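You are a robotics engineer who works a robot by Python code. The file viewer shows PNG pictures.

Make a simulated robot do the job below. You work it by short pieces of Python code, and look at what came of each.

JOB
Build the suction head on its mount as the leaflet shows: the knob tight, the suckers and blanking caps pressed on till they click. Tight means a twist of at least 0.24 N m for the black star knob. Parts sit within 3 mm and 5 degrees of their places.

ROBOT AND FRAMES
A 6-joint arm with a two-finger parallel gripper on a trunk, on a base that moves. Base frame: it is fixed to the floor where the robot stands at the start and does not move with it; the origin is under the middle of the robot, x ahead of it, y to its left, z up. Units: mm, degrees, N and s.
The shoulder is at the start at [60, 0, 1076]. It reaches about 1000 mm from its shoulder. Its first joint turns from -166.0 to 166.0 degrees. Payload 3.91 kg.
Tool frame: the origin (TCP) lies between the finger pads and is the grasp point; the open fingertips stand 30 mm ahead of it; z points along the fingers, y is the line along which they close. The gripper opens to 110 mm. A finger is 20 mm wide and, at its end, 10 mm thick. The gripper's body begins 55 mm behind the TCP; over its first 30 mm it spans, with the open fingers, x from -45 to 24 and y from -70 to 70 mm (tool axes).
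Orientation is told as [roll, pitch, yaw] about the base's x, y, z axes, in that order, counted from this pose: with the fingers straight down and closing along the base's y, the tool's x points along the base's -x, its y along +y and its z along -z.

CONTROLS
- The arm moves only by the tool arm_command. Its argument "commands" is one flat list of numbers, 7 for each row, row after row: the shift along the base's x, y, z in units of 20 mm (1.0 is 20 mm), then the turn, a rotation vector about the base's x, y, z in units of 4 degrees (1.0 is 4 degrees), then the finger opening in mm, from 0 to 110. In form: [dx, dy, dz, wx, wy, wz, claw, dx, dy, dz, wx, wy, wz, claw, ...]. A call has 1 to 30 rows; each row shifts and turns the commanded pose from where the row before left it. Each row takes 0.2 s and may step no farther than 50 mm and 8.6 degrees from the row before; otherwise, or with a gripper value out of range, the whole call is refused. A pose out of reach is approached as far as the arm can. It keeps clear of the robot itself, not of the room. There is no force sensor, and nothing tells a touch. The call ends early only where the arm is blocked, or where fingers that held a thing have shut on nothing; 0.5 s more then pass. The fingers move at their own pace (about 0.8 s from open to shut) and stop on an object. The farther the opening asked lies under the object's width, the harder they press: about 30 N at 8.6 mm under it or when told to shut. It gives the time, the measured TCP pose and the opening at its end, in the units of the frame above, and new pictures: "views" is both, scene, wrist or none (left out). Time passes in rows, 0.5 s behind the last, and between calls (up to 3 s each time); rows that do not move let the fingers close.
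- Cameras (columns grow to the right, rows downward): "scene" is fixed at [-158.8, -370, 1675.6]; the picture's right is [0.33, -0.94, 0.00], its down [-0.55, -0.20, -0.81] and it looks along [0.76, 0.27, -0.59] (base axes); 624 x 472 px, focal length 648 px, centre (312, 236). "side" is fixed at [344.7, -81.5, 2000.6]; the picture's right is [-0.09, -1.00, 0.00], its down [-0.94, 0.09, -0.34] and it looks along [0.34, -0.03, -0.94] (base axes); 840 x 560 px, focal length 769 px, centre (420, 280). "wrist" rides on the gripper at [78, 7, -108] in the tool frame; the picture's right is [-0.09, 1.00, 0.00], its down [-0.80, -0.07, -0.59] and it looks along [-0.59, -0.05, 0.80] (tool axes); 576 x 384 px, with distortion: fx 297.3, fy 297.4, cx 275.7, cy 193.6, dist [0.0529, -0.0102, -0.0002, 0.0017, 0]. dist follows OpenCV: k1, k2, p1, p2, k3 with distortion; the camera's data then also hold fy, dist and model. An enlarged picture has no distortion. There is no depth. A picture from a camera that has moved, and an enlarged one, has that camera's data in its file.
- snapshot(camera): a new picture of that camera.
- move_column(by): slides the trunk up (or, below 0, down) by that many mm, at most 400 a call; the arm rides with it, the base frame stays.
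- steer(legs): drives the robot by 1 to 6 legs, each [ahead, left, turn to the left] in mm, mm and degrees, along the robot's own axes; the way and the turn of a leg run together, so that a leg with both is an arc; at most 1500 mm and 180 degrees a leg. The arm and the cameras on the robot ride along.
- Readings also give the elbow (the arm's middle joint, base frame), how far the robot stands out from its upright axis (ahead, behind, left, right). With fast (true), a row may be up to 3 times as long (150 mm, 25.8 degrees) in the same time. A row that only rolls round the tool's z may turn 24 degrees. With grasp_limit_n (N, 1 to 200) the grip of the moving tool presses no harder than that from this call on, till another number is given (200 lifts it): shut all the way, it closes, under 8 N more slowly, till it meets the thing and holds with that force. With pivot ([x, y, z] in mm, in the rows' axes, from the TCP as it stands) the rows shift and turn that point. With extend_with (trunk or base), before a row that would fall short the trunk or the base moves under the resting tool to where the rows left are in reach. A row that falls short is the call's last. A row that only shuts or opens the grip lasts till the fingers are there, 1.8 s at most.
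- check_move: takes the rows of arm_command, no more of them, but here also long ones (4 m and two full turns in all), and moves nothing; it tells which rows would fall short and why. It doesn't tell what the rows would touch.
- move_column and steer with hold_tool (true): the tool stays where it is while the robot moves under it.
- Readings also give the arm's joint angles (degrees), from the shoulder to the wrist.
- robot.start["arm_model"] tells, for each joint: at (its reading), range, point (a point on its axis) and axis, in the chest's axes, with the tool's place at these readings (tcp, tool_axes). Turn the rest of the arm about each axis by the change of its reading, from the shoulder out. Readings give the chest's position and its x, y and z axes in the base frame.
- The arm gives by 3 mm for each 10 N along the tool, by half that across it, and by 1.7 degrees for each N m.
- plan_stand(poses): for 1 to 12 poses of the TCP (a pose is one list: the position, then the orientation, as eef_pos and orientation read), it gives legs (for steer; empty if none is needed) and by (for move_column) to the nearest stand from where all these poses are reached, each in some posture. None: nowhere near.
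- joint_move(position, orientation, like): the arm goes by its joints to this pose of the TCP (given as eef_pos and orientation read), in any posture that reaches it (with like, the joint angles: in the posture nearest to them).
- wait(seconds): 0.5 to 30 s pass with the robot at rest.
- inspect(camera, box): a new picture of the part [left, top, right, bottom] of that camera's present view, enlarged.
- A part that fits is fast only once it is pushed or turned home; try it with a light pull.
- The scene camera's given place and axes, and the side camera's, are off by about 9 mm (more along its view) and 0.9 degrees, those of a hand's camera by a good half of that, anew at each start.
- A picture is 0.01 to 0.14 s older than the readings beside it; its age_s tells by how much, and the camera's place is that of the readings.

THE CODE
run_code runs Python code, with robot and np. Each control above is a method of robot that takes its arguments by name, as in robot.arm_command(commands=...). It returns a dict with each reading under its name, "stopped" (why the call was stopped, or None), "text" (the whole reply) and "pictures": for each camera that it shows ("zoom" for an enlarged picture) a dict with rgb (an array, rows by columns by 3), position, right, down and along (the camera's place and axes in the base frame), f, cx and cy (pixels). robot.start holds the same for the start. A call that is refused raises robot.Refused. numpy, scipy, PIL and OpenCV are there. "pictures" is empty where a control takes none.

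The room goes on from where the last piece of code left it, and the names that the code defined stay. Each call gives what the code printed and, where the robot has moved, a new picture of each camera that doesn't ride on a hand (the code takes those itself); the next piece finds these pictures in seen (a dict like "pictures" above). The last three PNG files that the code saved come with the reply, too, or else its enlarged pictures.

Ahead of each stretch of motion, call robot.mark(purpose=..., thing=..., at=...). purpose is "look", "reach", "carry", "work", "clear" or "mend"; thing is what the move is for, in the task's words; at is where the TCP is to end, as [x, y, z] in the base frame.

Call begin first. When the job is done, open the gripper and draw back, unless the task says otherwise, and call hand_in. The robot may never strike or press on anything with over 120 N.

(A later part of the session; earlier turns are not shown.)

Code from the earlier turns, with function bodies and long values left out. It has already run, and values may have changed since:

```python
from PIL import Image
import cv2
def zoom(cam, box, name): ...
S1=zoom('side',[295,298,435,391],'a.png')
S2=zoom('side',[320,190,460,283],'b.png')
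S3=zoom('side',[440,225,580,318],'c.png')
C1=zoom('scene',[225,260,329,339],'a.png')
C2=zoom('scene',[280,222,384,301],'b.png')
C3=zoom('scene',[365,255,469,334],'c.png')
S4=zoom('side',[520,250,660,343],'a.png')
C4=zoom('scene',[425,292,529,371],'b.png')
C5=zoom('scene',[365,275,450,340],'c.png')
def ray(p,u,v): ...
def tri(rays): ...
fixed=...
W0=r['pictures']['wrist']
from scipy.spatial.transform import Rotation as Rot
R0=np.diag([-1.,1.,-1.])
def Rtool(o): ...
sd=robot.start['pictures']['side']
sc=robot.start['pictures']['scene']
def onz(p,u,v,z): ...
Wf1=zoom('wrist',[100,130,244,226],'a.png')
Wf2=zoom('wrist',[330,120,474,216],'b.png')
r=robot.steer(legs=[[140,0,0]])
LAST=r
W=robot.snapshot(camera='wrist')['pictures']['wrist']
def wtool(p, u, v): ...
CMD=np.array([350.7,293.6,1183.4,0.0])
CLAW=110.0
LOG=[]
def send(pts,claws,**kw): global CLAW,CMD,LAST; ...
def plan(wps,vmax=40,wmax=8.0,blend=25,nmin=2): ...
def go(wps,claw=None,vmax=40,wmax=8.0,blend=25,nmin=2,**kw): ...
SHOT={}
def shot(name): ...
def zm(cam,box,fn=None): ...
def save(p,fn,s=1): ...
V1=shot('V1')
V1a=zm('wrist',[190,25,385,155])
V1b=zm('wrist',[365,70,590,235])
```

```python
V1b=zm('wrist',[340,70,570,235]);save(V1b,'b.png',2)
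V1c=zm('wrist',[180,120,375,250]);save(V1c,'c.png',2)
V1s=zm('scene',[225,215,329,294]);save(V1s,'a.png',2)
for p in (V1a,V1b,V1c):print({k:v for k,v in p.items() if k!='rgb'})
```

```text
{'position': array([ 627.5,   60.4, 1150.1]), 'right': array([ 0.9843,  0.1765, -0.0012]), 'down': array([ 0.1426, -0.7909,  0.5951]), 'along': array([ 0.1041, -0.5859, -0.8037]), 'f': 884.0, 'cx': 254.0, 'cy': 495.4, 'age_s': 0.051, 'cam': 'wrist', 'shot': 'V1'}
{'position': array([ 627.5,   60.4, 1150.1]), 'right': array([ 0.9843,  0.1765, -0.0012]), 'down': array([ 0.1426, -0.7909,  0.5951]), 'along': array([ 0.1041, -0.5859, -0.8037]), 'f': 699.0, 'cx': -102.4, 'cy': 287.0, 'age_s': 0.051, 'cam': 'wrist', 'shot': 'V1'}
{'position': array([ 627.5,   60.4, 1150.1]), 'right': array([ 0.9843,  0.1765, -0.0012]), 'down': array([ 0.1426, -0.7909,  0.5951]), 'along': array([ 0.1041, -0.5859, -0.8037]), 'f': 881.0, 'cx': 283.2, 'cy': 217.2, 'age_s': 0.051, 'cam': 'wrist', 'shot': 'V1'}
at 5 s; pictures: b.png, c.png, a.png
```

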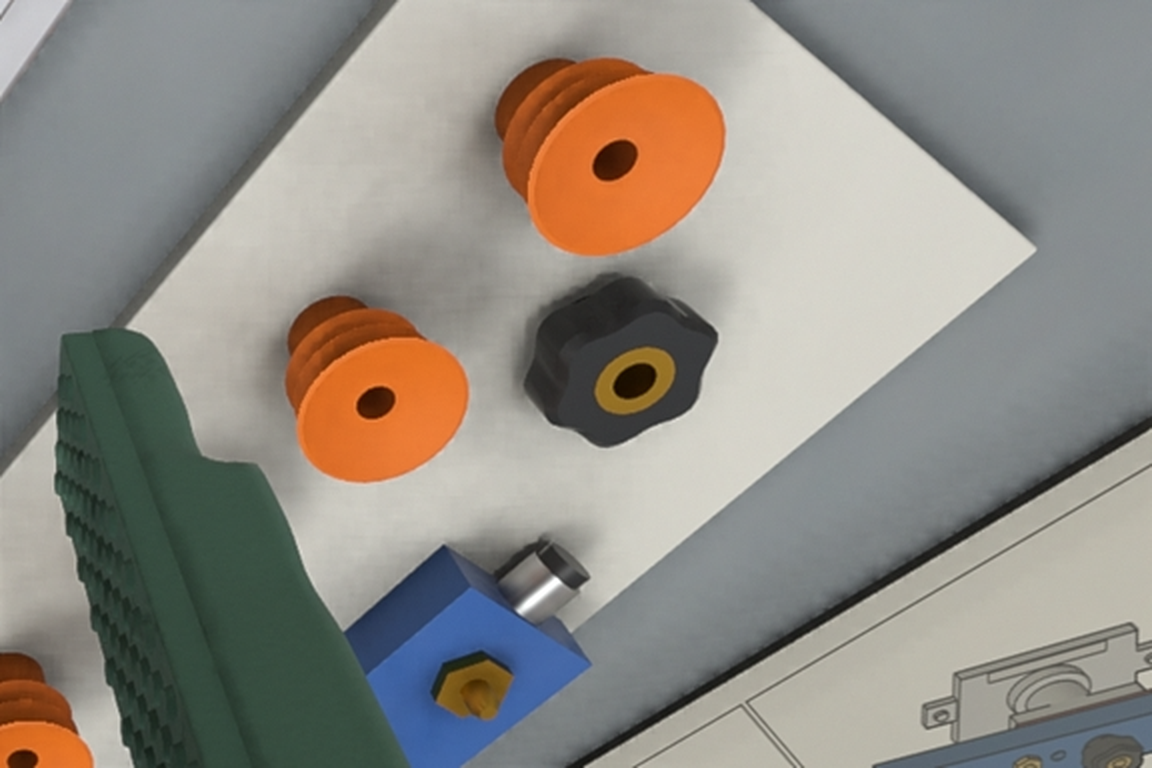

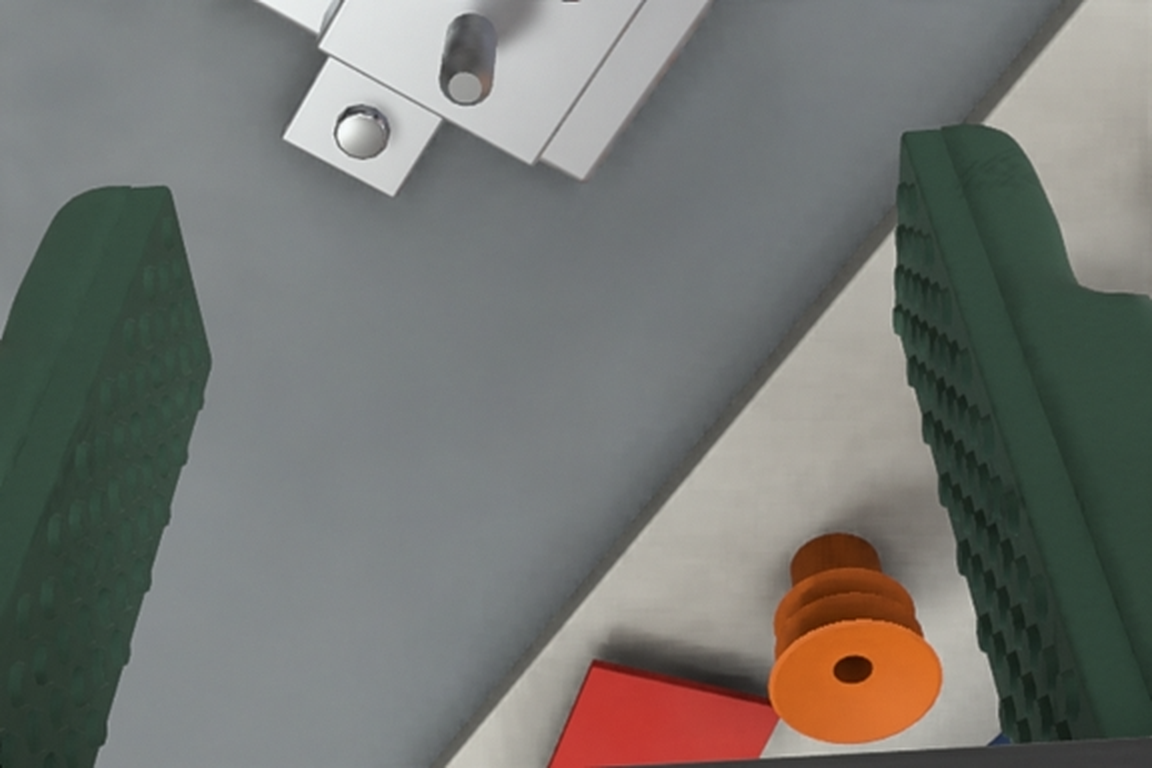

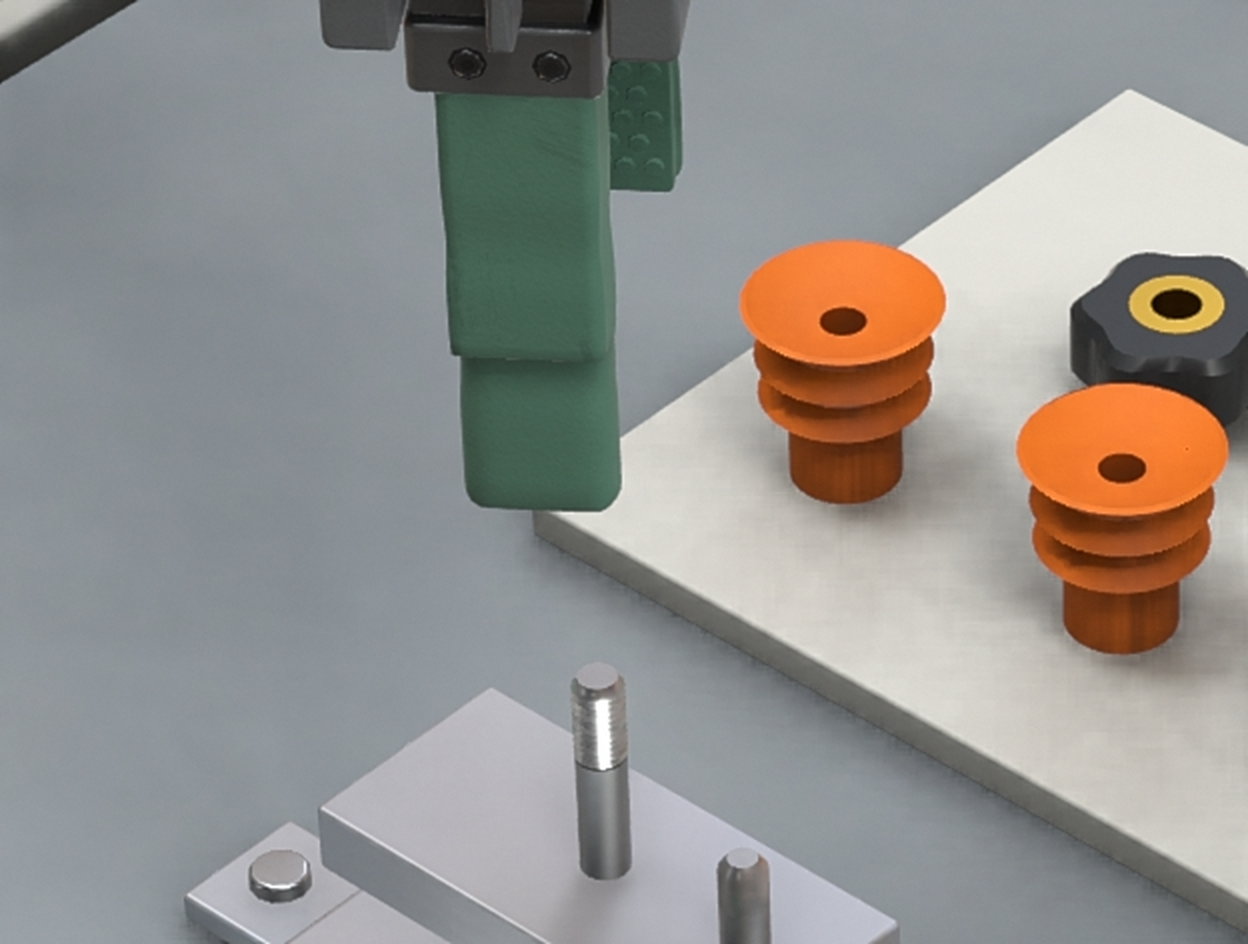

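```python
go([[698,-232,985,-95]],claw=64)
V2=shot('V2');save(V2,'a.png',2)
V2a=zm('wrist',[180,50,375,180]);save(V2a,'b.png',2)
V2b=zm('wrist',[330,10,570,170]);save(V2b,'c.png',2)
```

```text
t 7.3 n 8 cmd [ 698. -232.  985.  -95.] meas [698.9, -231.4, 983.7] [-0.3, 0.0, -95.0] d [ 0.9  0.6 -1.3] w 63.8 q [18.0, 44.0, 0.0, 77.4, 0.0, 58.8, 76.9] trunk [-491.0, 49.0] stopped None
V2 cam in cmd tool [  78.4    8.3 -107.8] [-0.0872  0.9962  0.0041] [-0.5901 -0.0549  0.8054]
at 7 s; pictures: scene, side, a.png, b.png, c.png
```

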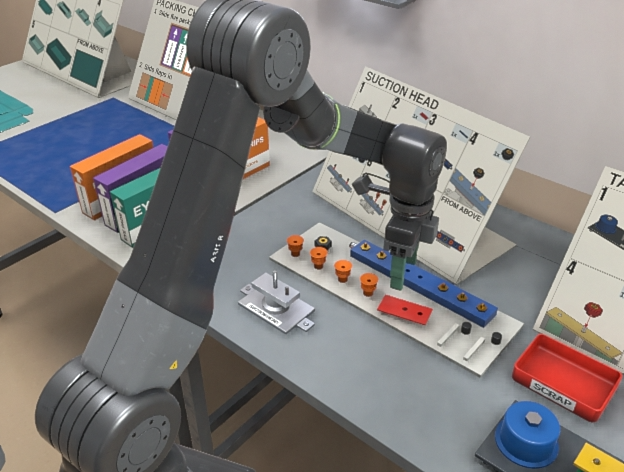

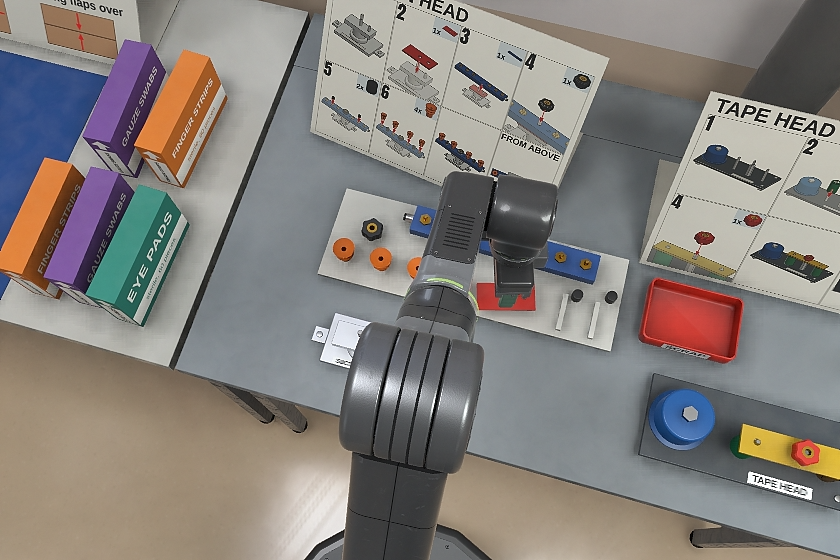

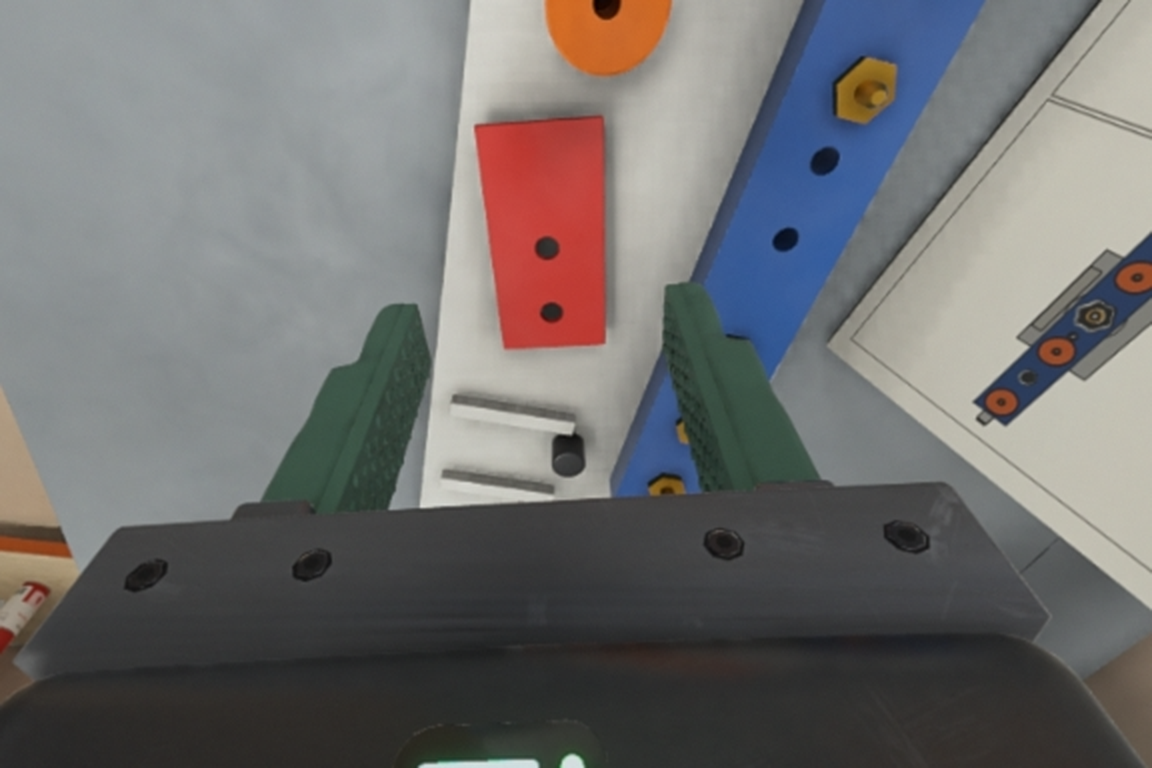

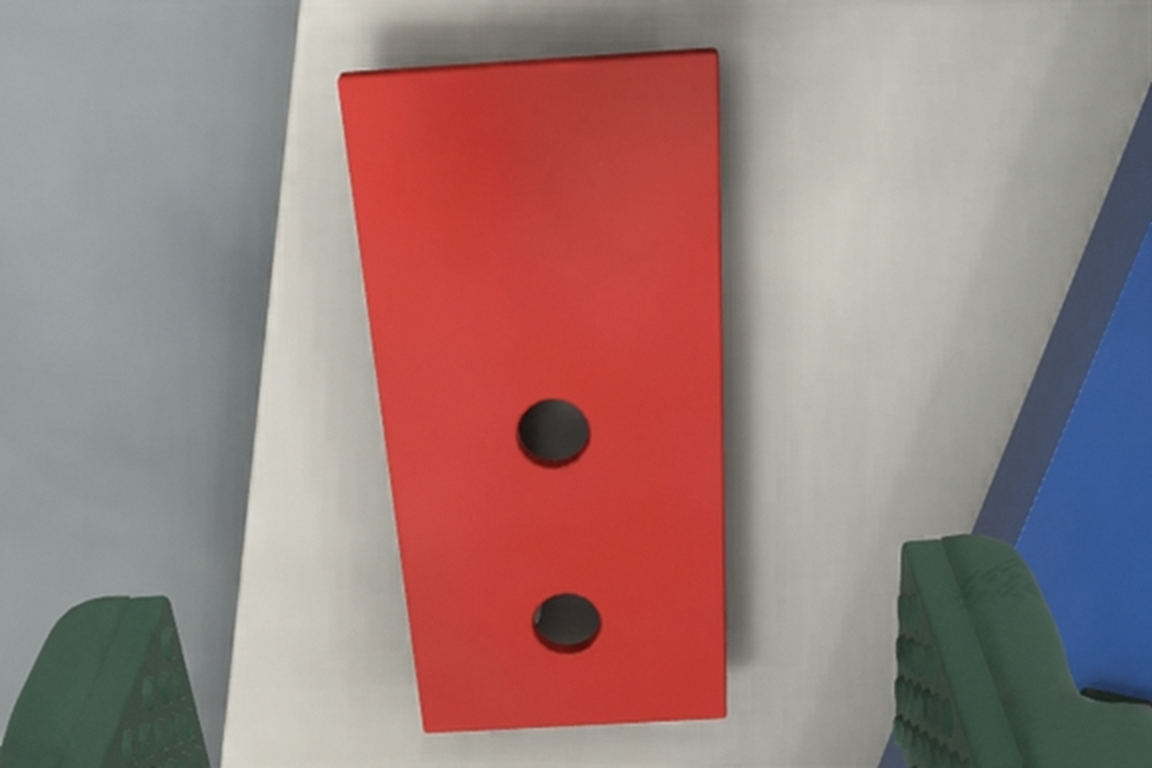

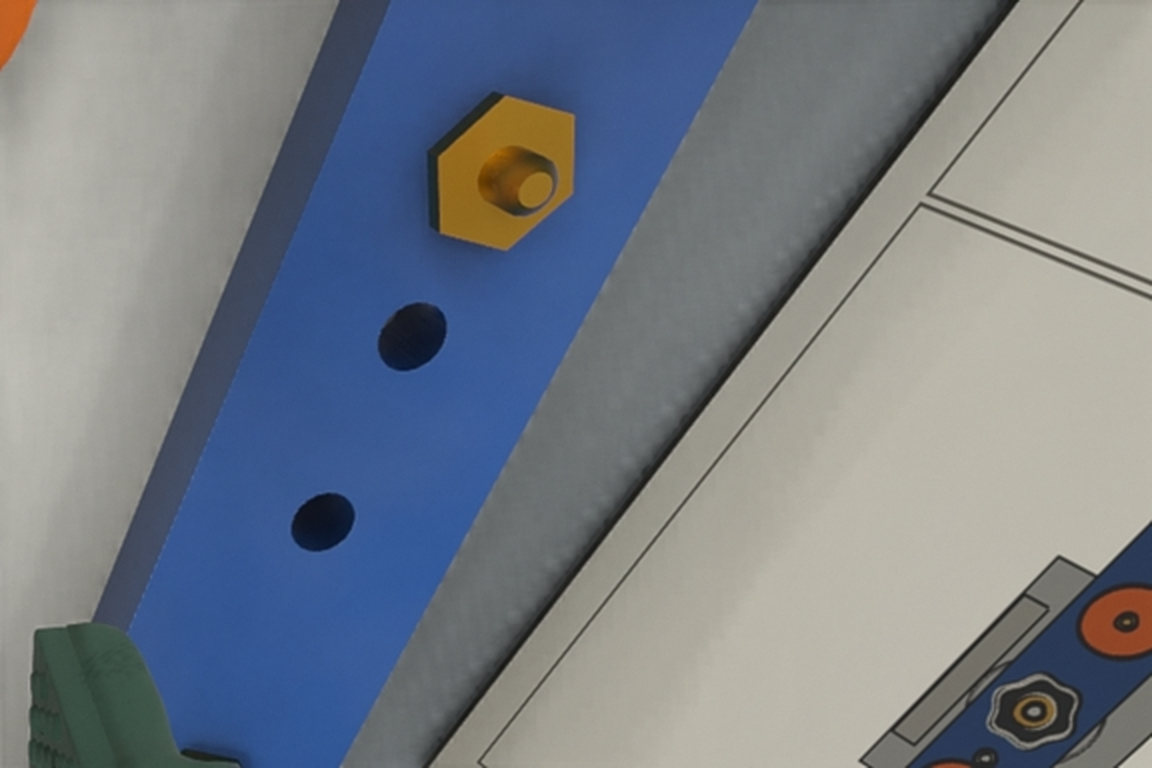

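```python
V2c=zm('wrist',[200,160,344,256]);save(V2c,'a.png',2)
V2s=zm('scene',[350,255,454,334]);save(V2s,'b.png',2)
V2t=zm('side',[440,250,580,343],'c.png')
```

```text
at 7 s; pictures: a.png, b.png, c.png
```

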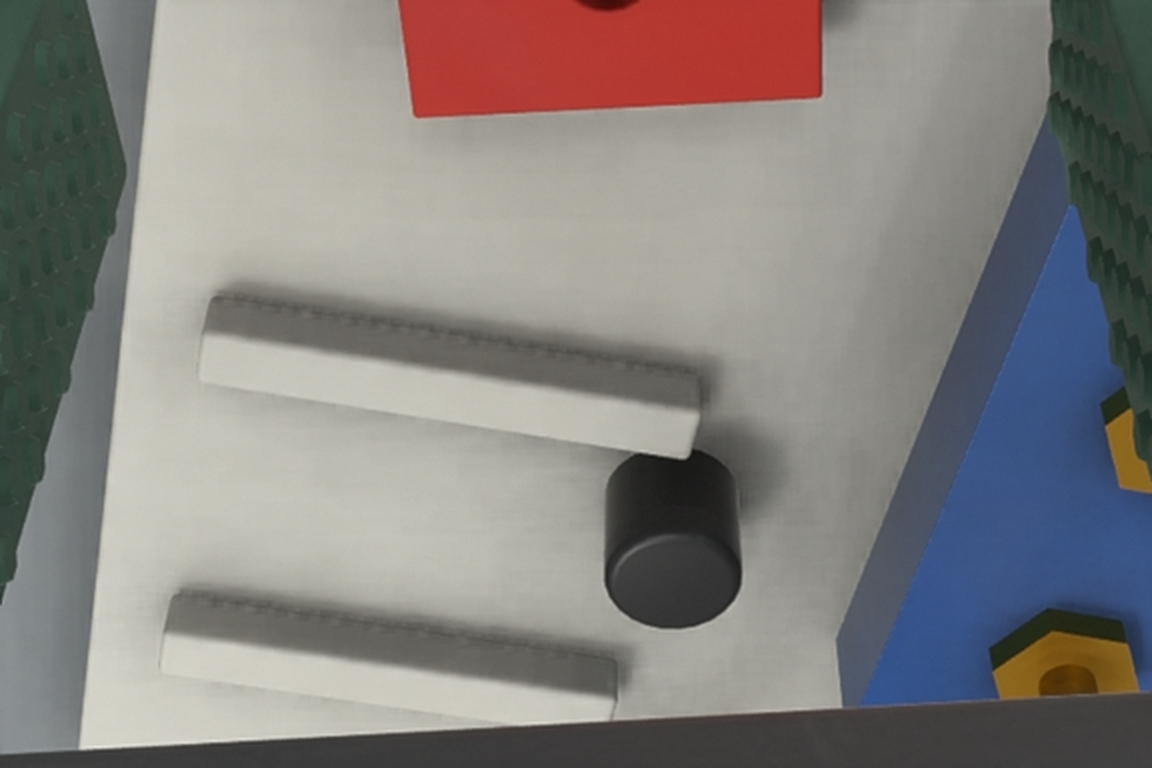

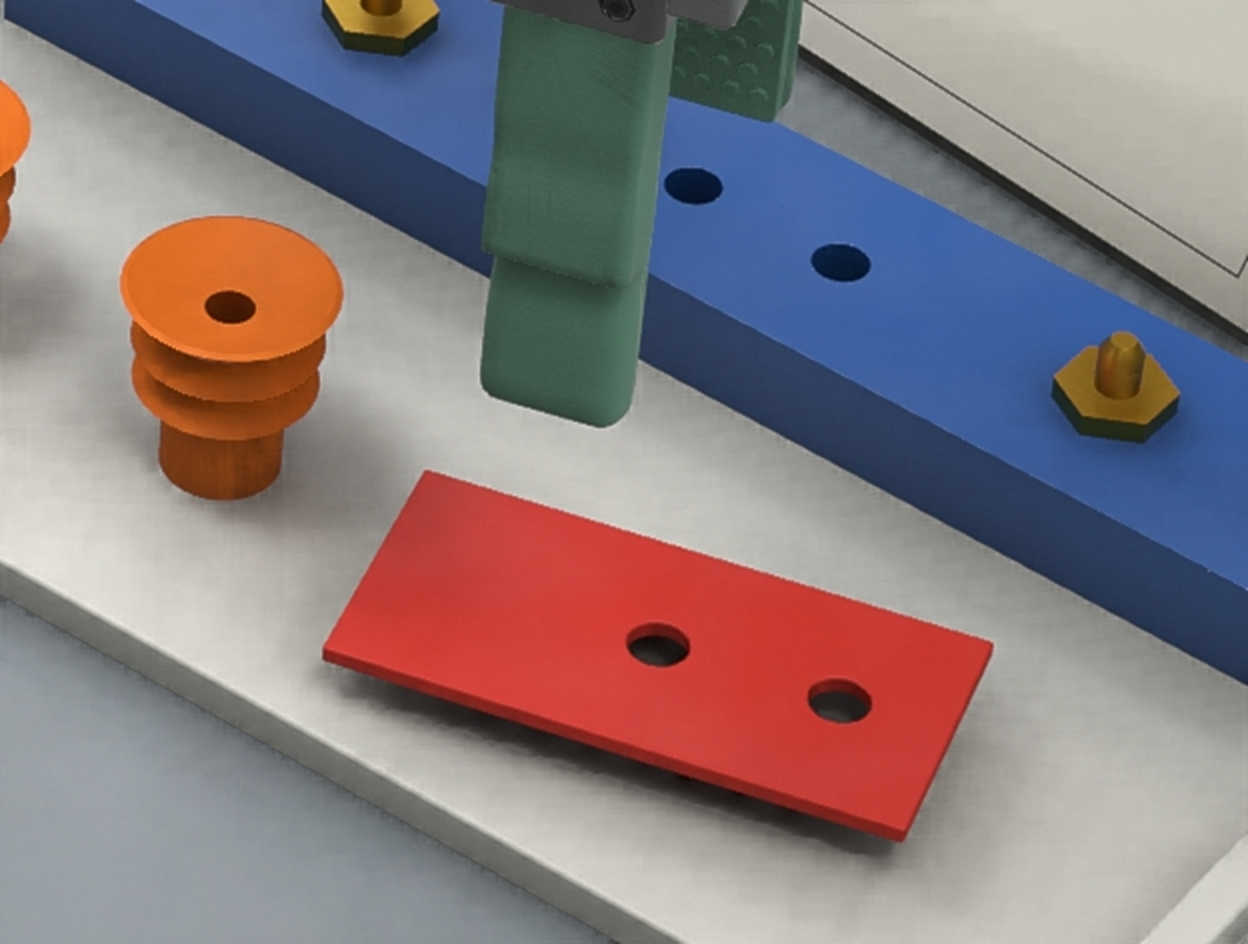

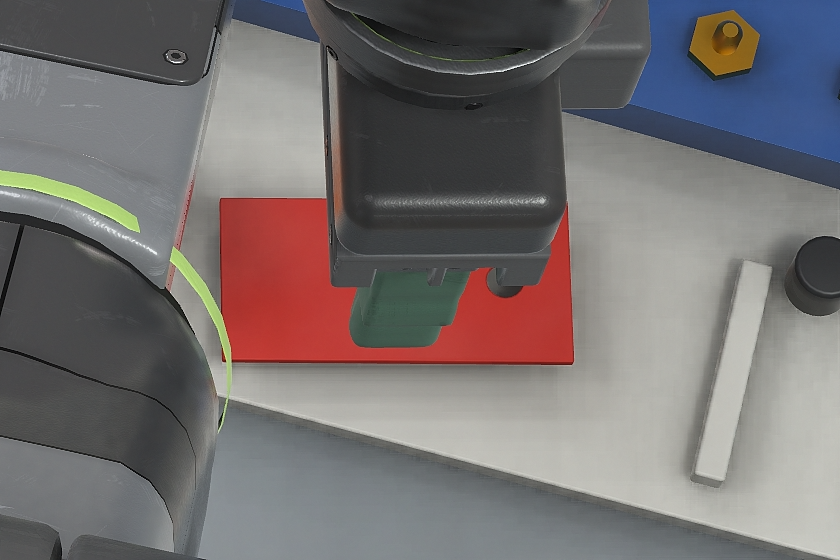

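```python
from scipy.optimize import least_squares
for p in (S1,S2,S3,S4):p['cam']='side'
for p in (C1,C2,C3,C4,C5):p['cam']='scene'
for p in (Wf1,Wf2):p['cam']='wrist';p['shot']='V1'
OBS=[]  # (name,pic,u,v,sigma px)
for k,o in fixed.items():
    for p,u,v in o:OBS.append((k,p,u,v,1.0))
def add(p,s=2,sig=0.7,**kw):
    for k,(u,v) in kw.items():OBS.append((k,p,u/s,v/s,sig))
add(S2,1,1,h1=(143.5,355),h2=(365.5,412.5),h3=(590,471.5),b_NLb=(538,262));add(S3,1,1,h4=(96,320.5))
add(C2,1,1,h1=(93,119),h2=(232,192),h3=(379,269.5),h4=(533.5,351),tray_FL=(236,2),b_NLb=(421,206))
add(V1a,stud_top=(512,531),pin_top=(406,643),m_NL=(562,67),m_FL=(803,235),m_FR=(474,720),m_NR=(259,602),boltR=(302,690))
add(V1b,knob=(634.5,381),h1=(615,160),h2=(376,402.5),b_NL=(470,586),b_NLb=(445,544),b_FL=(592,663),n1=(486,709),tray_FL=(1037,249))
add(V1c,h4=(853,669),g_NL=(593,665))
add(V2a,g_NL=(338,78),g_FL=(719,53),g_FR=(726,717),g_NR=(424,732),g_hc=(553.5,433),g_hp=(566.5,623))
add(V2b,b_hp=(412.5,336.5),b_hc=(323,521.5),n3=(535,189))
add(V2c,sig=1.5,cap1=(673,581))
add(V1s,2,1,stud_top=(597.5,675),pin_top=(742,858),knob=(1176.5,303.5))
add(V2s,2,1,b_hp=(693.5,185.5),b_hc=(841,262.5),g_hc=(658,644),g_hp=(839.5,700.5),n4=(1121.5,340))
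# finger tip corners: (pic,u,v,sx,sy,width,shot)
FOBS=[(Wf1,260,98,1,-1,110,'V1'),(Wf1,301,217,-1,-1,110,'V1'),(Wf2,198,76,1,1,110,'V1'),(Wf2,181,204,-1,1,110,'V1'),
(V1c,169/2,185/2,1,-1,63.8,'V1'),(V1c,212/2,361/2,-1,-1,63.8,'V1'),(V1c,903/2,132/2,1,1,63.8,'V1'),
(V1s,674/2,191/2,-1,1,63.8,'V1'),(V2s,774/2,123/2,-1,1,63.8,'V2')]
LEVEL=[['s1','s2','s3','s4'],['h1','h2','h3','h4'],['m_FL','m_FR','m_NR','m_NL'],['b_FL','b_NL','b_FR','b_NR','b_hp','b_hc'],['g_FL','g_FR','g_NR','g_NL','g_hc','g_hp'],['cap1','cap2'],['tray_FR','tray_FL','b_NRb','b_NLb'],['n1','n3','n4','n5','n6'],['boltL','boltR']]
def axes(p):
    M=np.array([p['right'],p['down'],p['along']]).T;U,_,Vt=np.linalg.svd(M);return U@Vt
Rc_nom=Rot.from_matrix([Rtool(robot.start['orientation']).T@axes(W0),Rtool([0,0,0]).T@axes(W)]+[Rtool(s['r']['orientation']).T@axes(s['p']) for s in SHOT.values()]).mean().as_matrix()
tc_nom=np.array([78,7,-108.])
print(Rc_nom.T.round(4))
rv=lambda v:Rot.from_rotvec(np.radians(v)).as_matrix()
CAL={}
def BA(verbose=True):
    names=sorted({o[0] for o in OBS});shots=[s for s in SHOT if any(o[1].get('shot')==s for o in OBS) or any(f[6]==s for f in FOBS)]
    x0=[0]*18+[9.6,0,0,0,0]+[0]*6*len(shots)
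    for n in names:
        x0+=list(CAL['P'][n] if n in CAL.get('P',{}) else tri([ray(o[1],o[2],o[3]) for o in OBS if o[0]==n])[0])
    A={'side':axes(sd),'scene':axes(sc)}
    meas={}
    for s in shots:
        S=SHOT[s];Rm=Rtool(S['r']['orientation']);Rm2=axes(S['p'])@Rc_nom.T
        Rm=Rot.from_matrix([Rm,Rm2]).mean().as_matrix()
        meas[s]=((np.array(S['r']['eef_pos'])+S['p']['position']-Rm@tc_nom)/2,Rm)
    def unpack(x):
        c={'side':(sd['position']+x[0:3],rv(x[3:6])@A['side']),'scene':(sc['position']+x[6:9],rv(x[9:12])@A['scene']),'he':(tc_nom+x[12:15],rv(x[15:18])@Rc_nom),'T':{},'P':{},'off':x[20:23],'a':x[18],'dy':x[19]}
        for i,s in enumerate(shots):
            v=x[23+6*i:29+6*i];c['T'][s]=(meas[s][0]+v[:3],rv(v[3:])@meas[s][1])
        b=23+6*len(shots)
        for i,n in enumerate(names):c['P'][n]=x[b+3*i:b+3*i+3]
        return c
    def res(x):
        c=unpack(x);r=[]
        for n,p,u,v,sg in OBS: r+=list((proj(p,c['P'][n],c)-[u,v])/sg)
        for p,u,v,sx,sy,w,s in FOBS:
            t,R=c['T'][s];r+=list((proj(p,t+R@np.array([sx*x[18],sy*(w/2+x[19]),29.8]),c)-[u,v])/1.0)
        for g in LEVEL:
            z=np.array([c['P'][n][2] for n in g]);r+=list((z-z.mean())/0.15)
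        r+=list(x[0:3]/7)+list(x[3:6]/.6)+list(x[6:9]/7)+list(x[9:12]/.6)+list(x[12:15]/3.5)+list(x[15:18]/.35)+[(x[18]-9.7)/.5,x[19]/.5]+list(x[20:23]/1.5)
        for i,s in enumerate(shots):
            v=x[23+6*i:29+6*i];r+=list(v[:3]/0.7)+list(v[3:]/0.1)
            if not SHOT[s].get('contact'): r+=list((c['T'][s][0]-SHOT[s]['cmd'][:3]-x[20:23])/1.0)
        return np.array(r)
    so=least_squares(res,np.array(x0,float),loss='soft_l1',f_scale=2,x_scale='jac')
    CAL.update(unpack(so.x));r=res(so.x)
    print('rms',np.sqrt((r**2).mean()).round(2),'params',so.x[:23].round(2))
    for i,o in enumerate(OBS):
        if np.abs(r[2*i:2*i+2]).max()>2.5:print('  big',o[0],o[1]['cam'],o[1].get('shot'),r[2*i:2*i+2].round(1))
    print('fing',r[2*len(OBS):2*len(OBS)+2*len(FOBS)].round(1))
    for s in shots:
        t,R=CAL['T'][s];print(s,'true-cmd',(t-SHOT[s]['cmd'][:3]).round(2),'true-meas',(t-meas[s][0]).round(2),Rot.from_matrix(R@R0).as_euler('xyz',degrees=True).round(2))
    if verbose:
        for n in names:print(n,CAL['P'][n].round(1))
def campose(p,c=None):
    c=c or CAL
    if p['cam']=='wrist':
        t,R=c['T'][p['shot']];return t+R@c['he'][0],R@c['he'][1]
    return c[p['cam']]
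def proj(p,X,c=None):
    t,R=campose(p,c);q=(np.asarray(X)-t)@R
    return np.stack([p['cx']+p['f']*q[...,0]/q[...,2],p['cy']+p['f']*q[...,1]/q[...,2]],-1)
import time;t0=time.time();BA();print(time.time()-t0)
```

```text
[[-0.0875  0.9962 -0.0014]
 [-0.8008 -0.0712 -0.5947]
 [-0.5925 -0.0509  0.804 ]]
rms 0.48 params [-5.7   0.03  8.56  0.45  0.32 -0.14  4.36  2.32 -3.55 -0.17  0.77 -0.13
  4.61  2.36 -3.37  0.19  0.15 -0.35  9.73  0.94  0.52 -0.66 -1.25]
  big n1 wrist V1 [1.3 2.5]
fing [ 0.3 -0.2 -0.2 -0.1  0.  -0.   0.2 -0.4  0.   0.1  0.2  1.3 -0.4  0.
 -0.  -0.1 -0.4  0. ]
V1 true-cmd [ 0.35 -2.37 -2.33] true-meas [-0.18  0.15  0.24] [-2.60e-01 -1.00e-02 -7.48e+01]
V2 true-cmd [ 0.92  0.52 -0.81] true-meas [ 0.08 -0.04 -0.02] [ -0.28   0.15 -95.01]
b_FL [ 861.9 -119.4  886.1]
b_FR [ 746.7 -396.4  886.1]
b_NL [ 821.4 -102.6  886.1]
b_NLb [ 821.5 -102.7  868.4]
b_NR [ 706.3 -379.4  886.1]
b_NRb [ 706.5 -379.9  868.4]
b_hc [ 784.2 -249.5  886.1]
b_hp [ 794.9 -223.7  886.1]
boltL [668.7  50.7 868.3]
boltR [616.7 -83.8 868.3]
cap1 [ 688.5 -350.8  883.6]
cap2 [ 681.  -402.7  883.5]
g_FL [ 723.8 -198.7  878.9]
g_FR [ 714.3 -287.9  879. ]
g_NL [ 680.1 -194.   878.9]
g_NR [ 670.7 -283.2  879. ]
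g_hc [ 697.3 -240.9  879. ]
g_hp [ 694.3 -268.8  879. ]
h1 [792.2   2.1 899.5]
h2 [770.6 -53.8 899.5]
h3 [ 748.8 -109.9  899.5]
h4 [ 727.2 -165.8  899.5]
knob [828.3 -43.7 888.9]
m_FL [674.8  15.3 909.9]
m_FR [645.  -62.4 909.9]
m_NL [640.1  28.7 909.9]
m_NR [610.2 -49.  909.8]
n1 [ 833.7 -129.3  899.4]
n3 [ 803.2 -203.2  899.5]
n4 [ 764.6 -295.5  899.5]
n5 [ 749.5 -332.3  899.5]
n6 [ 734.1 -369.4  899.5]
pin_top [632.3 -42.8 927.7]
s1 [792.    2.  903.7]
s2 [770.4 -54.  903.8]
s3 [ 748.7 -109.9  903.8]
s4 [ 727.2 -165.8  903.8]
stud_top [642.5 -16.7 946.9]
tray_FL [911.7  -6.8 868.4]
tray_FR [ 742.1 -444.6  868.3]
6.220000982284546
at 7 s; pictures: none, as the robot has not moved
```

```python
robot.mark(purpose='reach',thing='red gasket',at=[696.5,-241.3,903.5])
go([[696.5,-241.3,945,-96],[696.5,-241.3,903.5,-96]],claw=58,vmax=25)
V3=shot('V3')
V3a=zm('wrist',[150,50,420,240]);save(V3a,'a.png',2)
V3s=zm('scene',[350,255,454,334]);save(V3s,'b.png',2)
```

```text
t 8.9 n 6 cmd [ 696.5 -241.3  903.5  -96. ] meas [694.4, -241.1, 902.0] [0.3, 0.0, -95.7] d [-2.1  0.2 -1.5] w 57.9 q [19.1, 51.4, 0.0, 79.9, 0.0, 48.3, 76.6] trunk [-491.0, 49.0] stopped None
V3 cam in cmd tool [  78.7    3.7 -107. ] [-0.085   0.9963 -0.0041] [-0.5927 -0.0473  0.8041]
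at 9 s; pictures: scene, side, a.png, b.png
```

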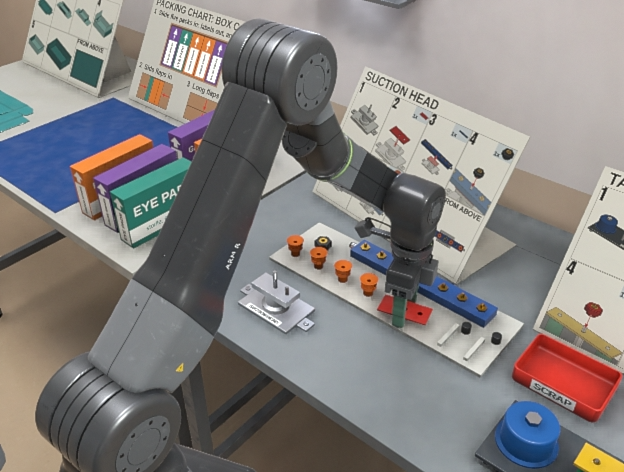

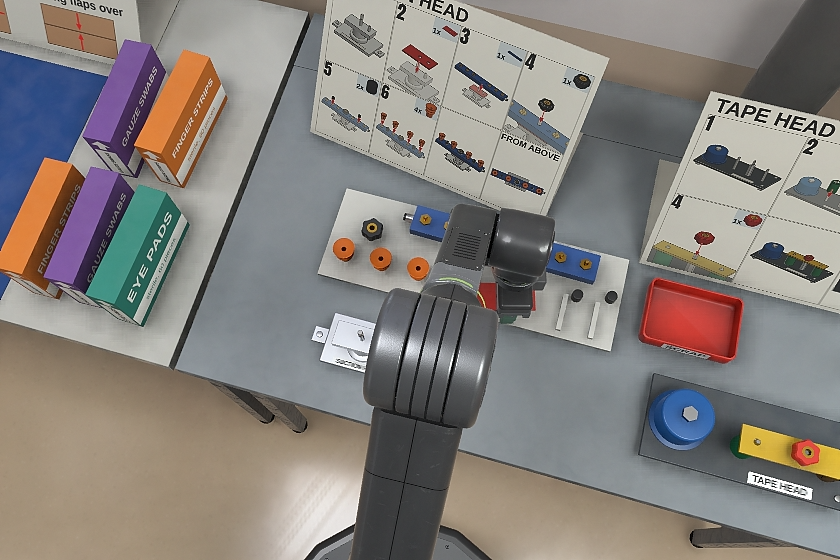

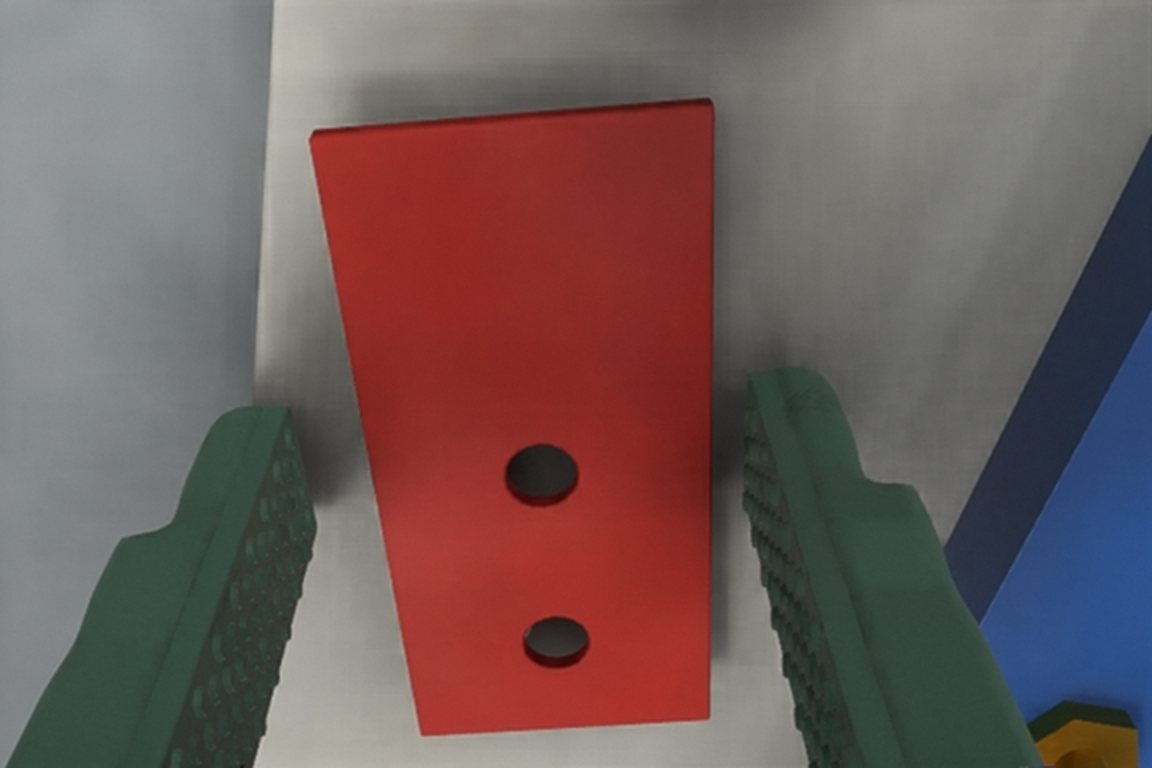

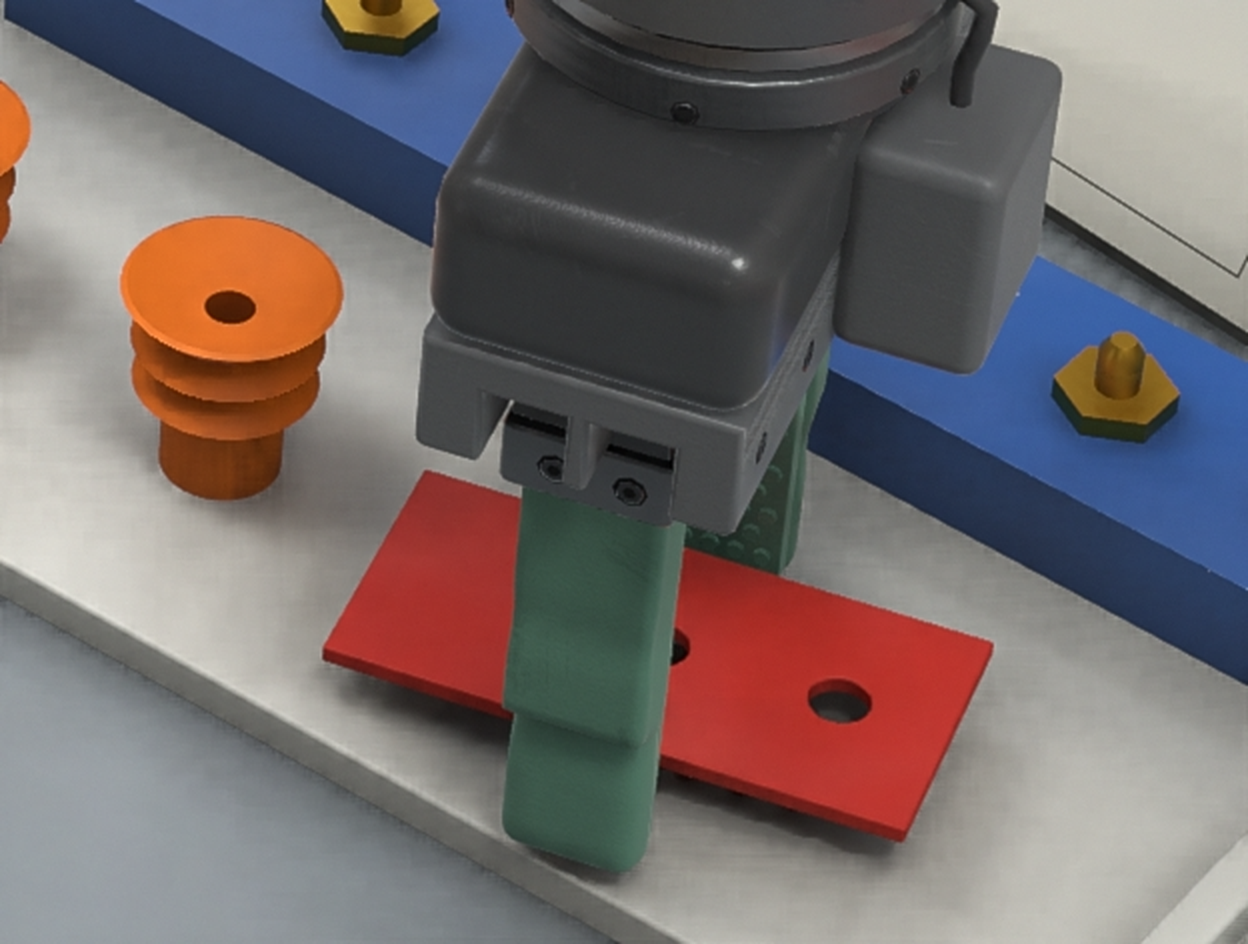

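```python
add(V3a,g_NL=(310,137),g_FL=(715,106),g_FR=(710,719),g_NR=(421,736),g_hc=(542,475),g_hp=(556.5,642))
BA(False)
t,R=CAL['T']['V3']
for n in ['g_hc','g_hp','g_NL','g_FL','tray_FL']:print(n,CAL['P'][n].round(1),((CAL['P'][n]-t)@R).round(2))
AM=robot.start['arm_model']
def fk(q):
    Rr=np.eye(3);tt=np.zeros(3)
    for i in range(7):
        a=np.array(AM['axis'][i],float)
        if not a.any():continue
        Ri=rv(a/np.linalg.norm(a)*(q[i]-AM['at'][i]));p=np.array(AM['point'][i])
        tt=tt+Rr@(p-Ri@p);Rr=Rr@Ri
    return Rr@np.array(AM['tcp'])+tt,Rr@np.array(AM['tool_axes']).T
for c,r in LOG:
    t,R=fk(r['joint angles']);print((t+[142,0,1076]-c[:3]).round(1),Rot.from_matrix(R@R0).as_euler('xyz',degrees=True).round(2),r['chest position'],r['chest axes'],r['robot x, y, heading'])
```

```text
rms 0.48 params [-6.66  0.12  8.79  0.44  0.29 -0.12  3.6   2.18 -3.53 -0.17  0.74 -0.12
  4.66  2.24 -3.41  0.16  0.14 -0.37  9.74  0.95 -0.16 -0.24 -1.25]
fing [ 0.4 -0.2 -0.3 -0.1 -0.   0.   0.1 -0.4  0.1  0.1  0.1  1.3 -0.3  0.
  0.  -0.1 -0.5  0. ]
V1 true-cmd [ 0.17 -2.27 -2.38] true-meas [-0.36  0.25  0.19] [-2.60e-01 -1.00e-02 -7.48e+01]
V2 true-cmd [ 0.88  0.53 -0.87] true-meas [ 0.04 -0.02 -0.09] [ -0.27   0.15 -95.02]
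V3 true-cmd [-1.92  0.39 -1.15] true-meas [ 0.38 -0.19  0.11] [ 2.200e-01 -1.000e-02 -9.577e+01]
g_hc [ 697.3 -240.9  878.9] [ 0.31  2.59 23.49]
g_hp [ 694.3 -268.8  878.9] [-27.79   2.41  23.49]
g_NL [ 680.1 -194.   878.8] [ 45.21 -19.18  23.5 ]
g_FL [ 723.8 -198.7  878.8] [44.91 24.78 23.69]
tray_FL [911.8  -6.7 868.2] [254.92 192.42  34.84]
[-0.  -2.4 -2.1] [-1.100e-01 -3.000e-02 -7.474e+01] [142.6, -0.2, 1075.3] [[1.0, -0.0019, -0.001], [0.0019, 1.0, -0.0001], [0.001, 0.0001, 1.0]] [143.2, -1.7, -0.2]
[ 0.8  1.6 -0.3] [-2.000e-01  8.000e-02 -9.489e+01] [142.6, -0.5, 1075.3] [[1.0, -0.0019, -0.0013], [0.0019, 1.0, 0.0007], [0.0013, -0.0007, 1.0]] [143.2, -1.7, -0.2]
[-1.7  1.3 -0.5] [ 3.800e-01 -6.000e-02 -9.569e+01] [142.8, -0.5, 1075.4] [[1.0, -0.0019, -0.0015], [0.0019, 1.0, 0.0008], [0.0015, -0.0008, 1.0]] [143.2, -1.7, -0.2]
at 9 s; pictures: none, as the robot has not moved
```

```python
V3b=zm('wrist',[150,50,420,240]);print(V3a['position'],V3b['position'],V3a['along'],V3b['along'])
g=lambda p:cv2.cvtColor(p['rgb'],cv2.COLOR_RGB2GRAY).astype(np.float32)
print(cv2.phaseCorrelate(g(V3a)[30:180,120:400],g(V3b)[30:180,120:400]))
def redm(p):
    a=p['rgb'].astype(float);return (a[...,0]>1.6*a[...,1])&(a[...,0]>60)&(a[...,2]>0.6*a[...,1])
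for p in (V3a,V3b):print(np.argwhere(redm(p)).mean(0))
```

```text
[ 708.4 -163.4 1010.5] [ 708.4 -163.4 1010.5] [-0.109  -0.5845 -0.8041] [-0.109  -0.5845 -0.8041]
((0.016997004701494234, -0.025097565901830876), 0.969605428289484)
[199.61850458 267.89297525]
[199.58803961 267.88862699]
at 9 s; pictures: 064_zoom.png
```

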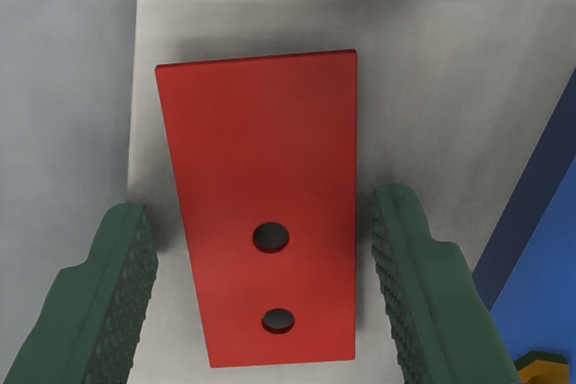

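```python
def fkp(r=None):
    r=r or LAST;t,R=fk(r['joint angles']);return t+[142,-0.6,1075.5]
q=CMD+[2.2,0,0,0]
send([q,q],[52,0],grasp_limit_n=18)
print(fkp().round(1))
V4=shot('V4')
V4a=zm('wrist',[150,50,420,240]);save(V4a,'a.png',2)
```

```text
t 9.8 n 2 cmd [ 698.7 -241.3  903.5  -96. ] meas [698.3, -240.5, 902.9] [0.2, 0.1, -95.9] d [-0.4  0.8 -0.6] w 43.7 q [19.0, 51.6, 0.0, 79.2, 0.0, 49.0, 76.6] trunk [-491.0, 49.0] stopped None
[ 697.8 -240.7  903.5]
V4 cam in cmd tool [  79.4    5.3 -108.9] [-0.084   0.9965 -0.0022] [-0.5919 -0.048   0.8046]
at 10 s; pictures: scene, side, a.png
```

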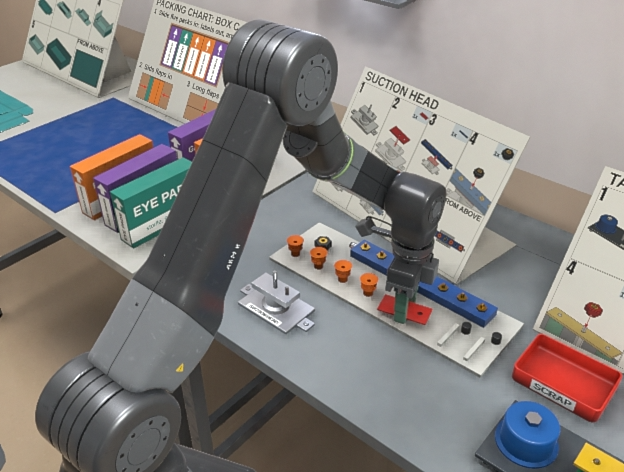

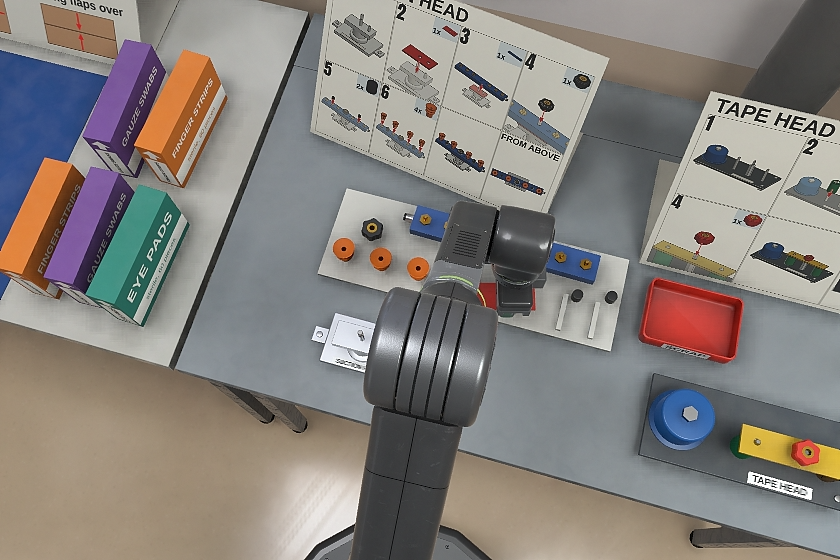

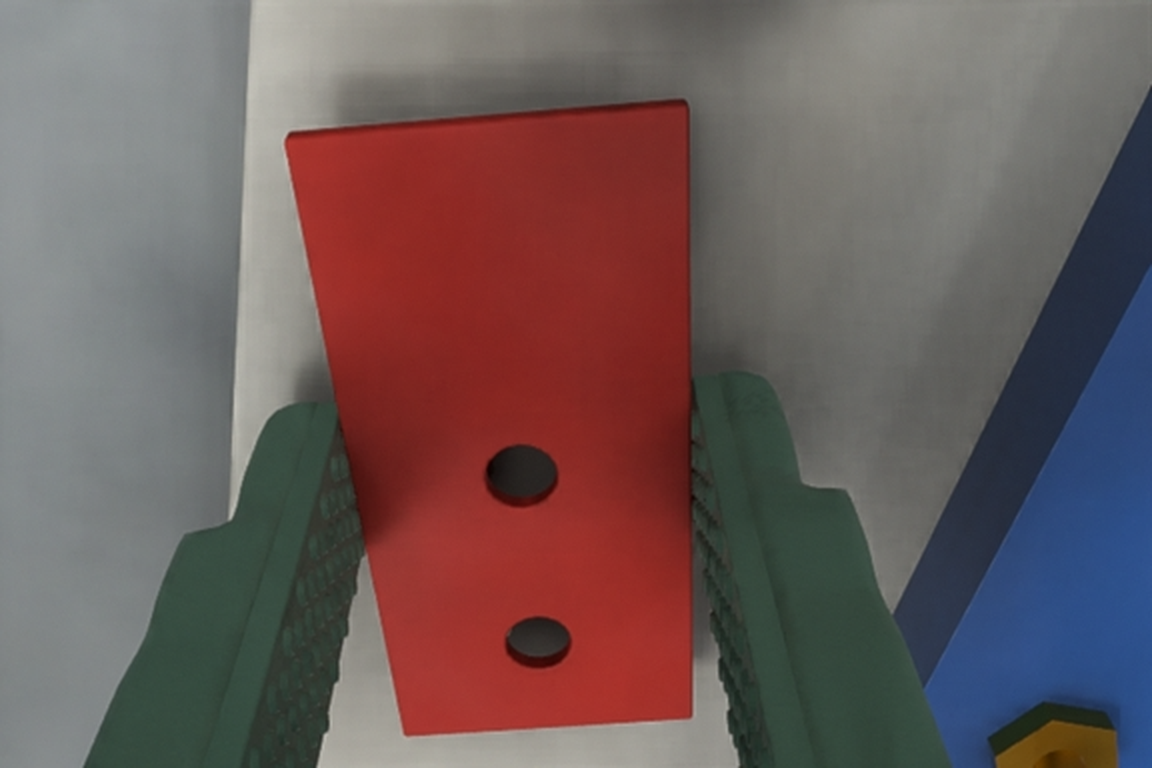

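```python
robot.mark(purpose='carry',thing='red gasket',at=[642.5,-16.7,937])
go([[698.7,-241.3,965,-96],[642.5,-16.7,1002,-111.1],[642.5,-16.7,979,-111.1]],vmax=36,blend=30)
print(fkp().round(1))
V5=shot('V5')
V5a=zm('wrist',[150,50,420,240]);save(V5a,'a.png',2)
V5s=zm('scene',[225,235,329,314]);save(V5s,'b.png',2)
V5t=zm('scene',[365,275,450,340],'c.png')
```

```text
t 13.1 n 11 cmd [ 642.5  -16.7  979.  -111.1] meas [641.5, -17.8, 977.8] [-0.1, -0.3, -111.2] d [-1.  -1.1 -1.2] w 43.3 q [-6.4, 33.9, 0.0, 97.6, -0.1, 48.6, 117.5] trunk [-491.0, 49.0] stopped None
[641.4 -17.7 979.4]
V5 cam in cmd tool [  77.1    7.1 -108.6] [-0.0907  0.9959  0.0025] [-0.594  -0.056   0.8025]
at 13 s; pictures: scene, side, a.png, b.png, c.png
```

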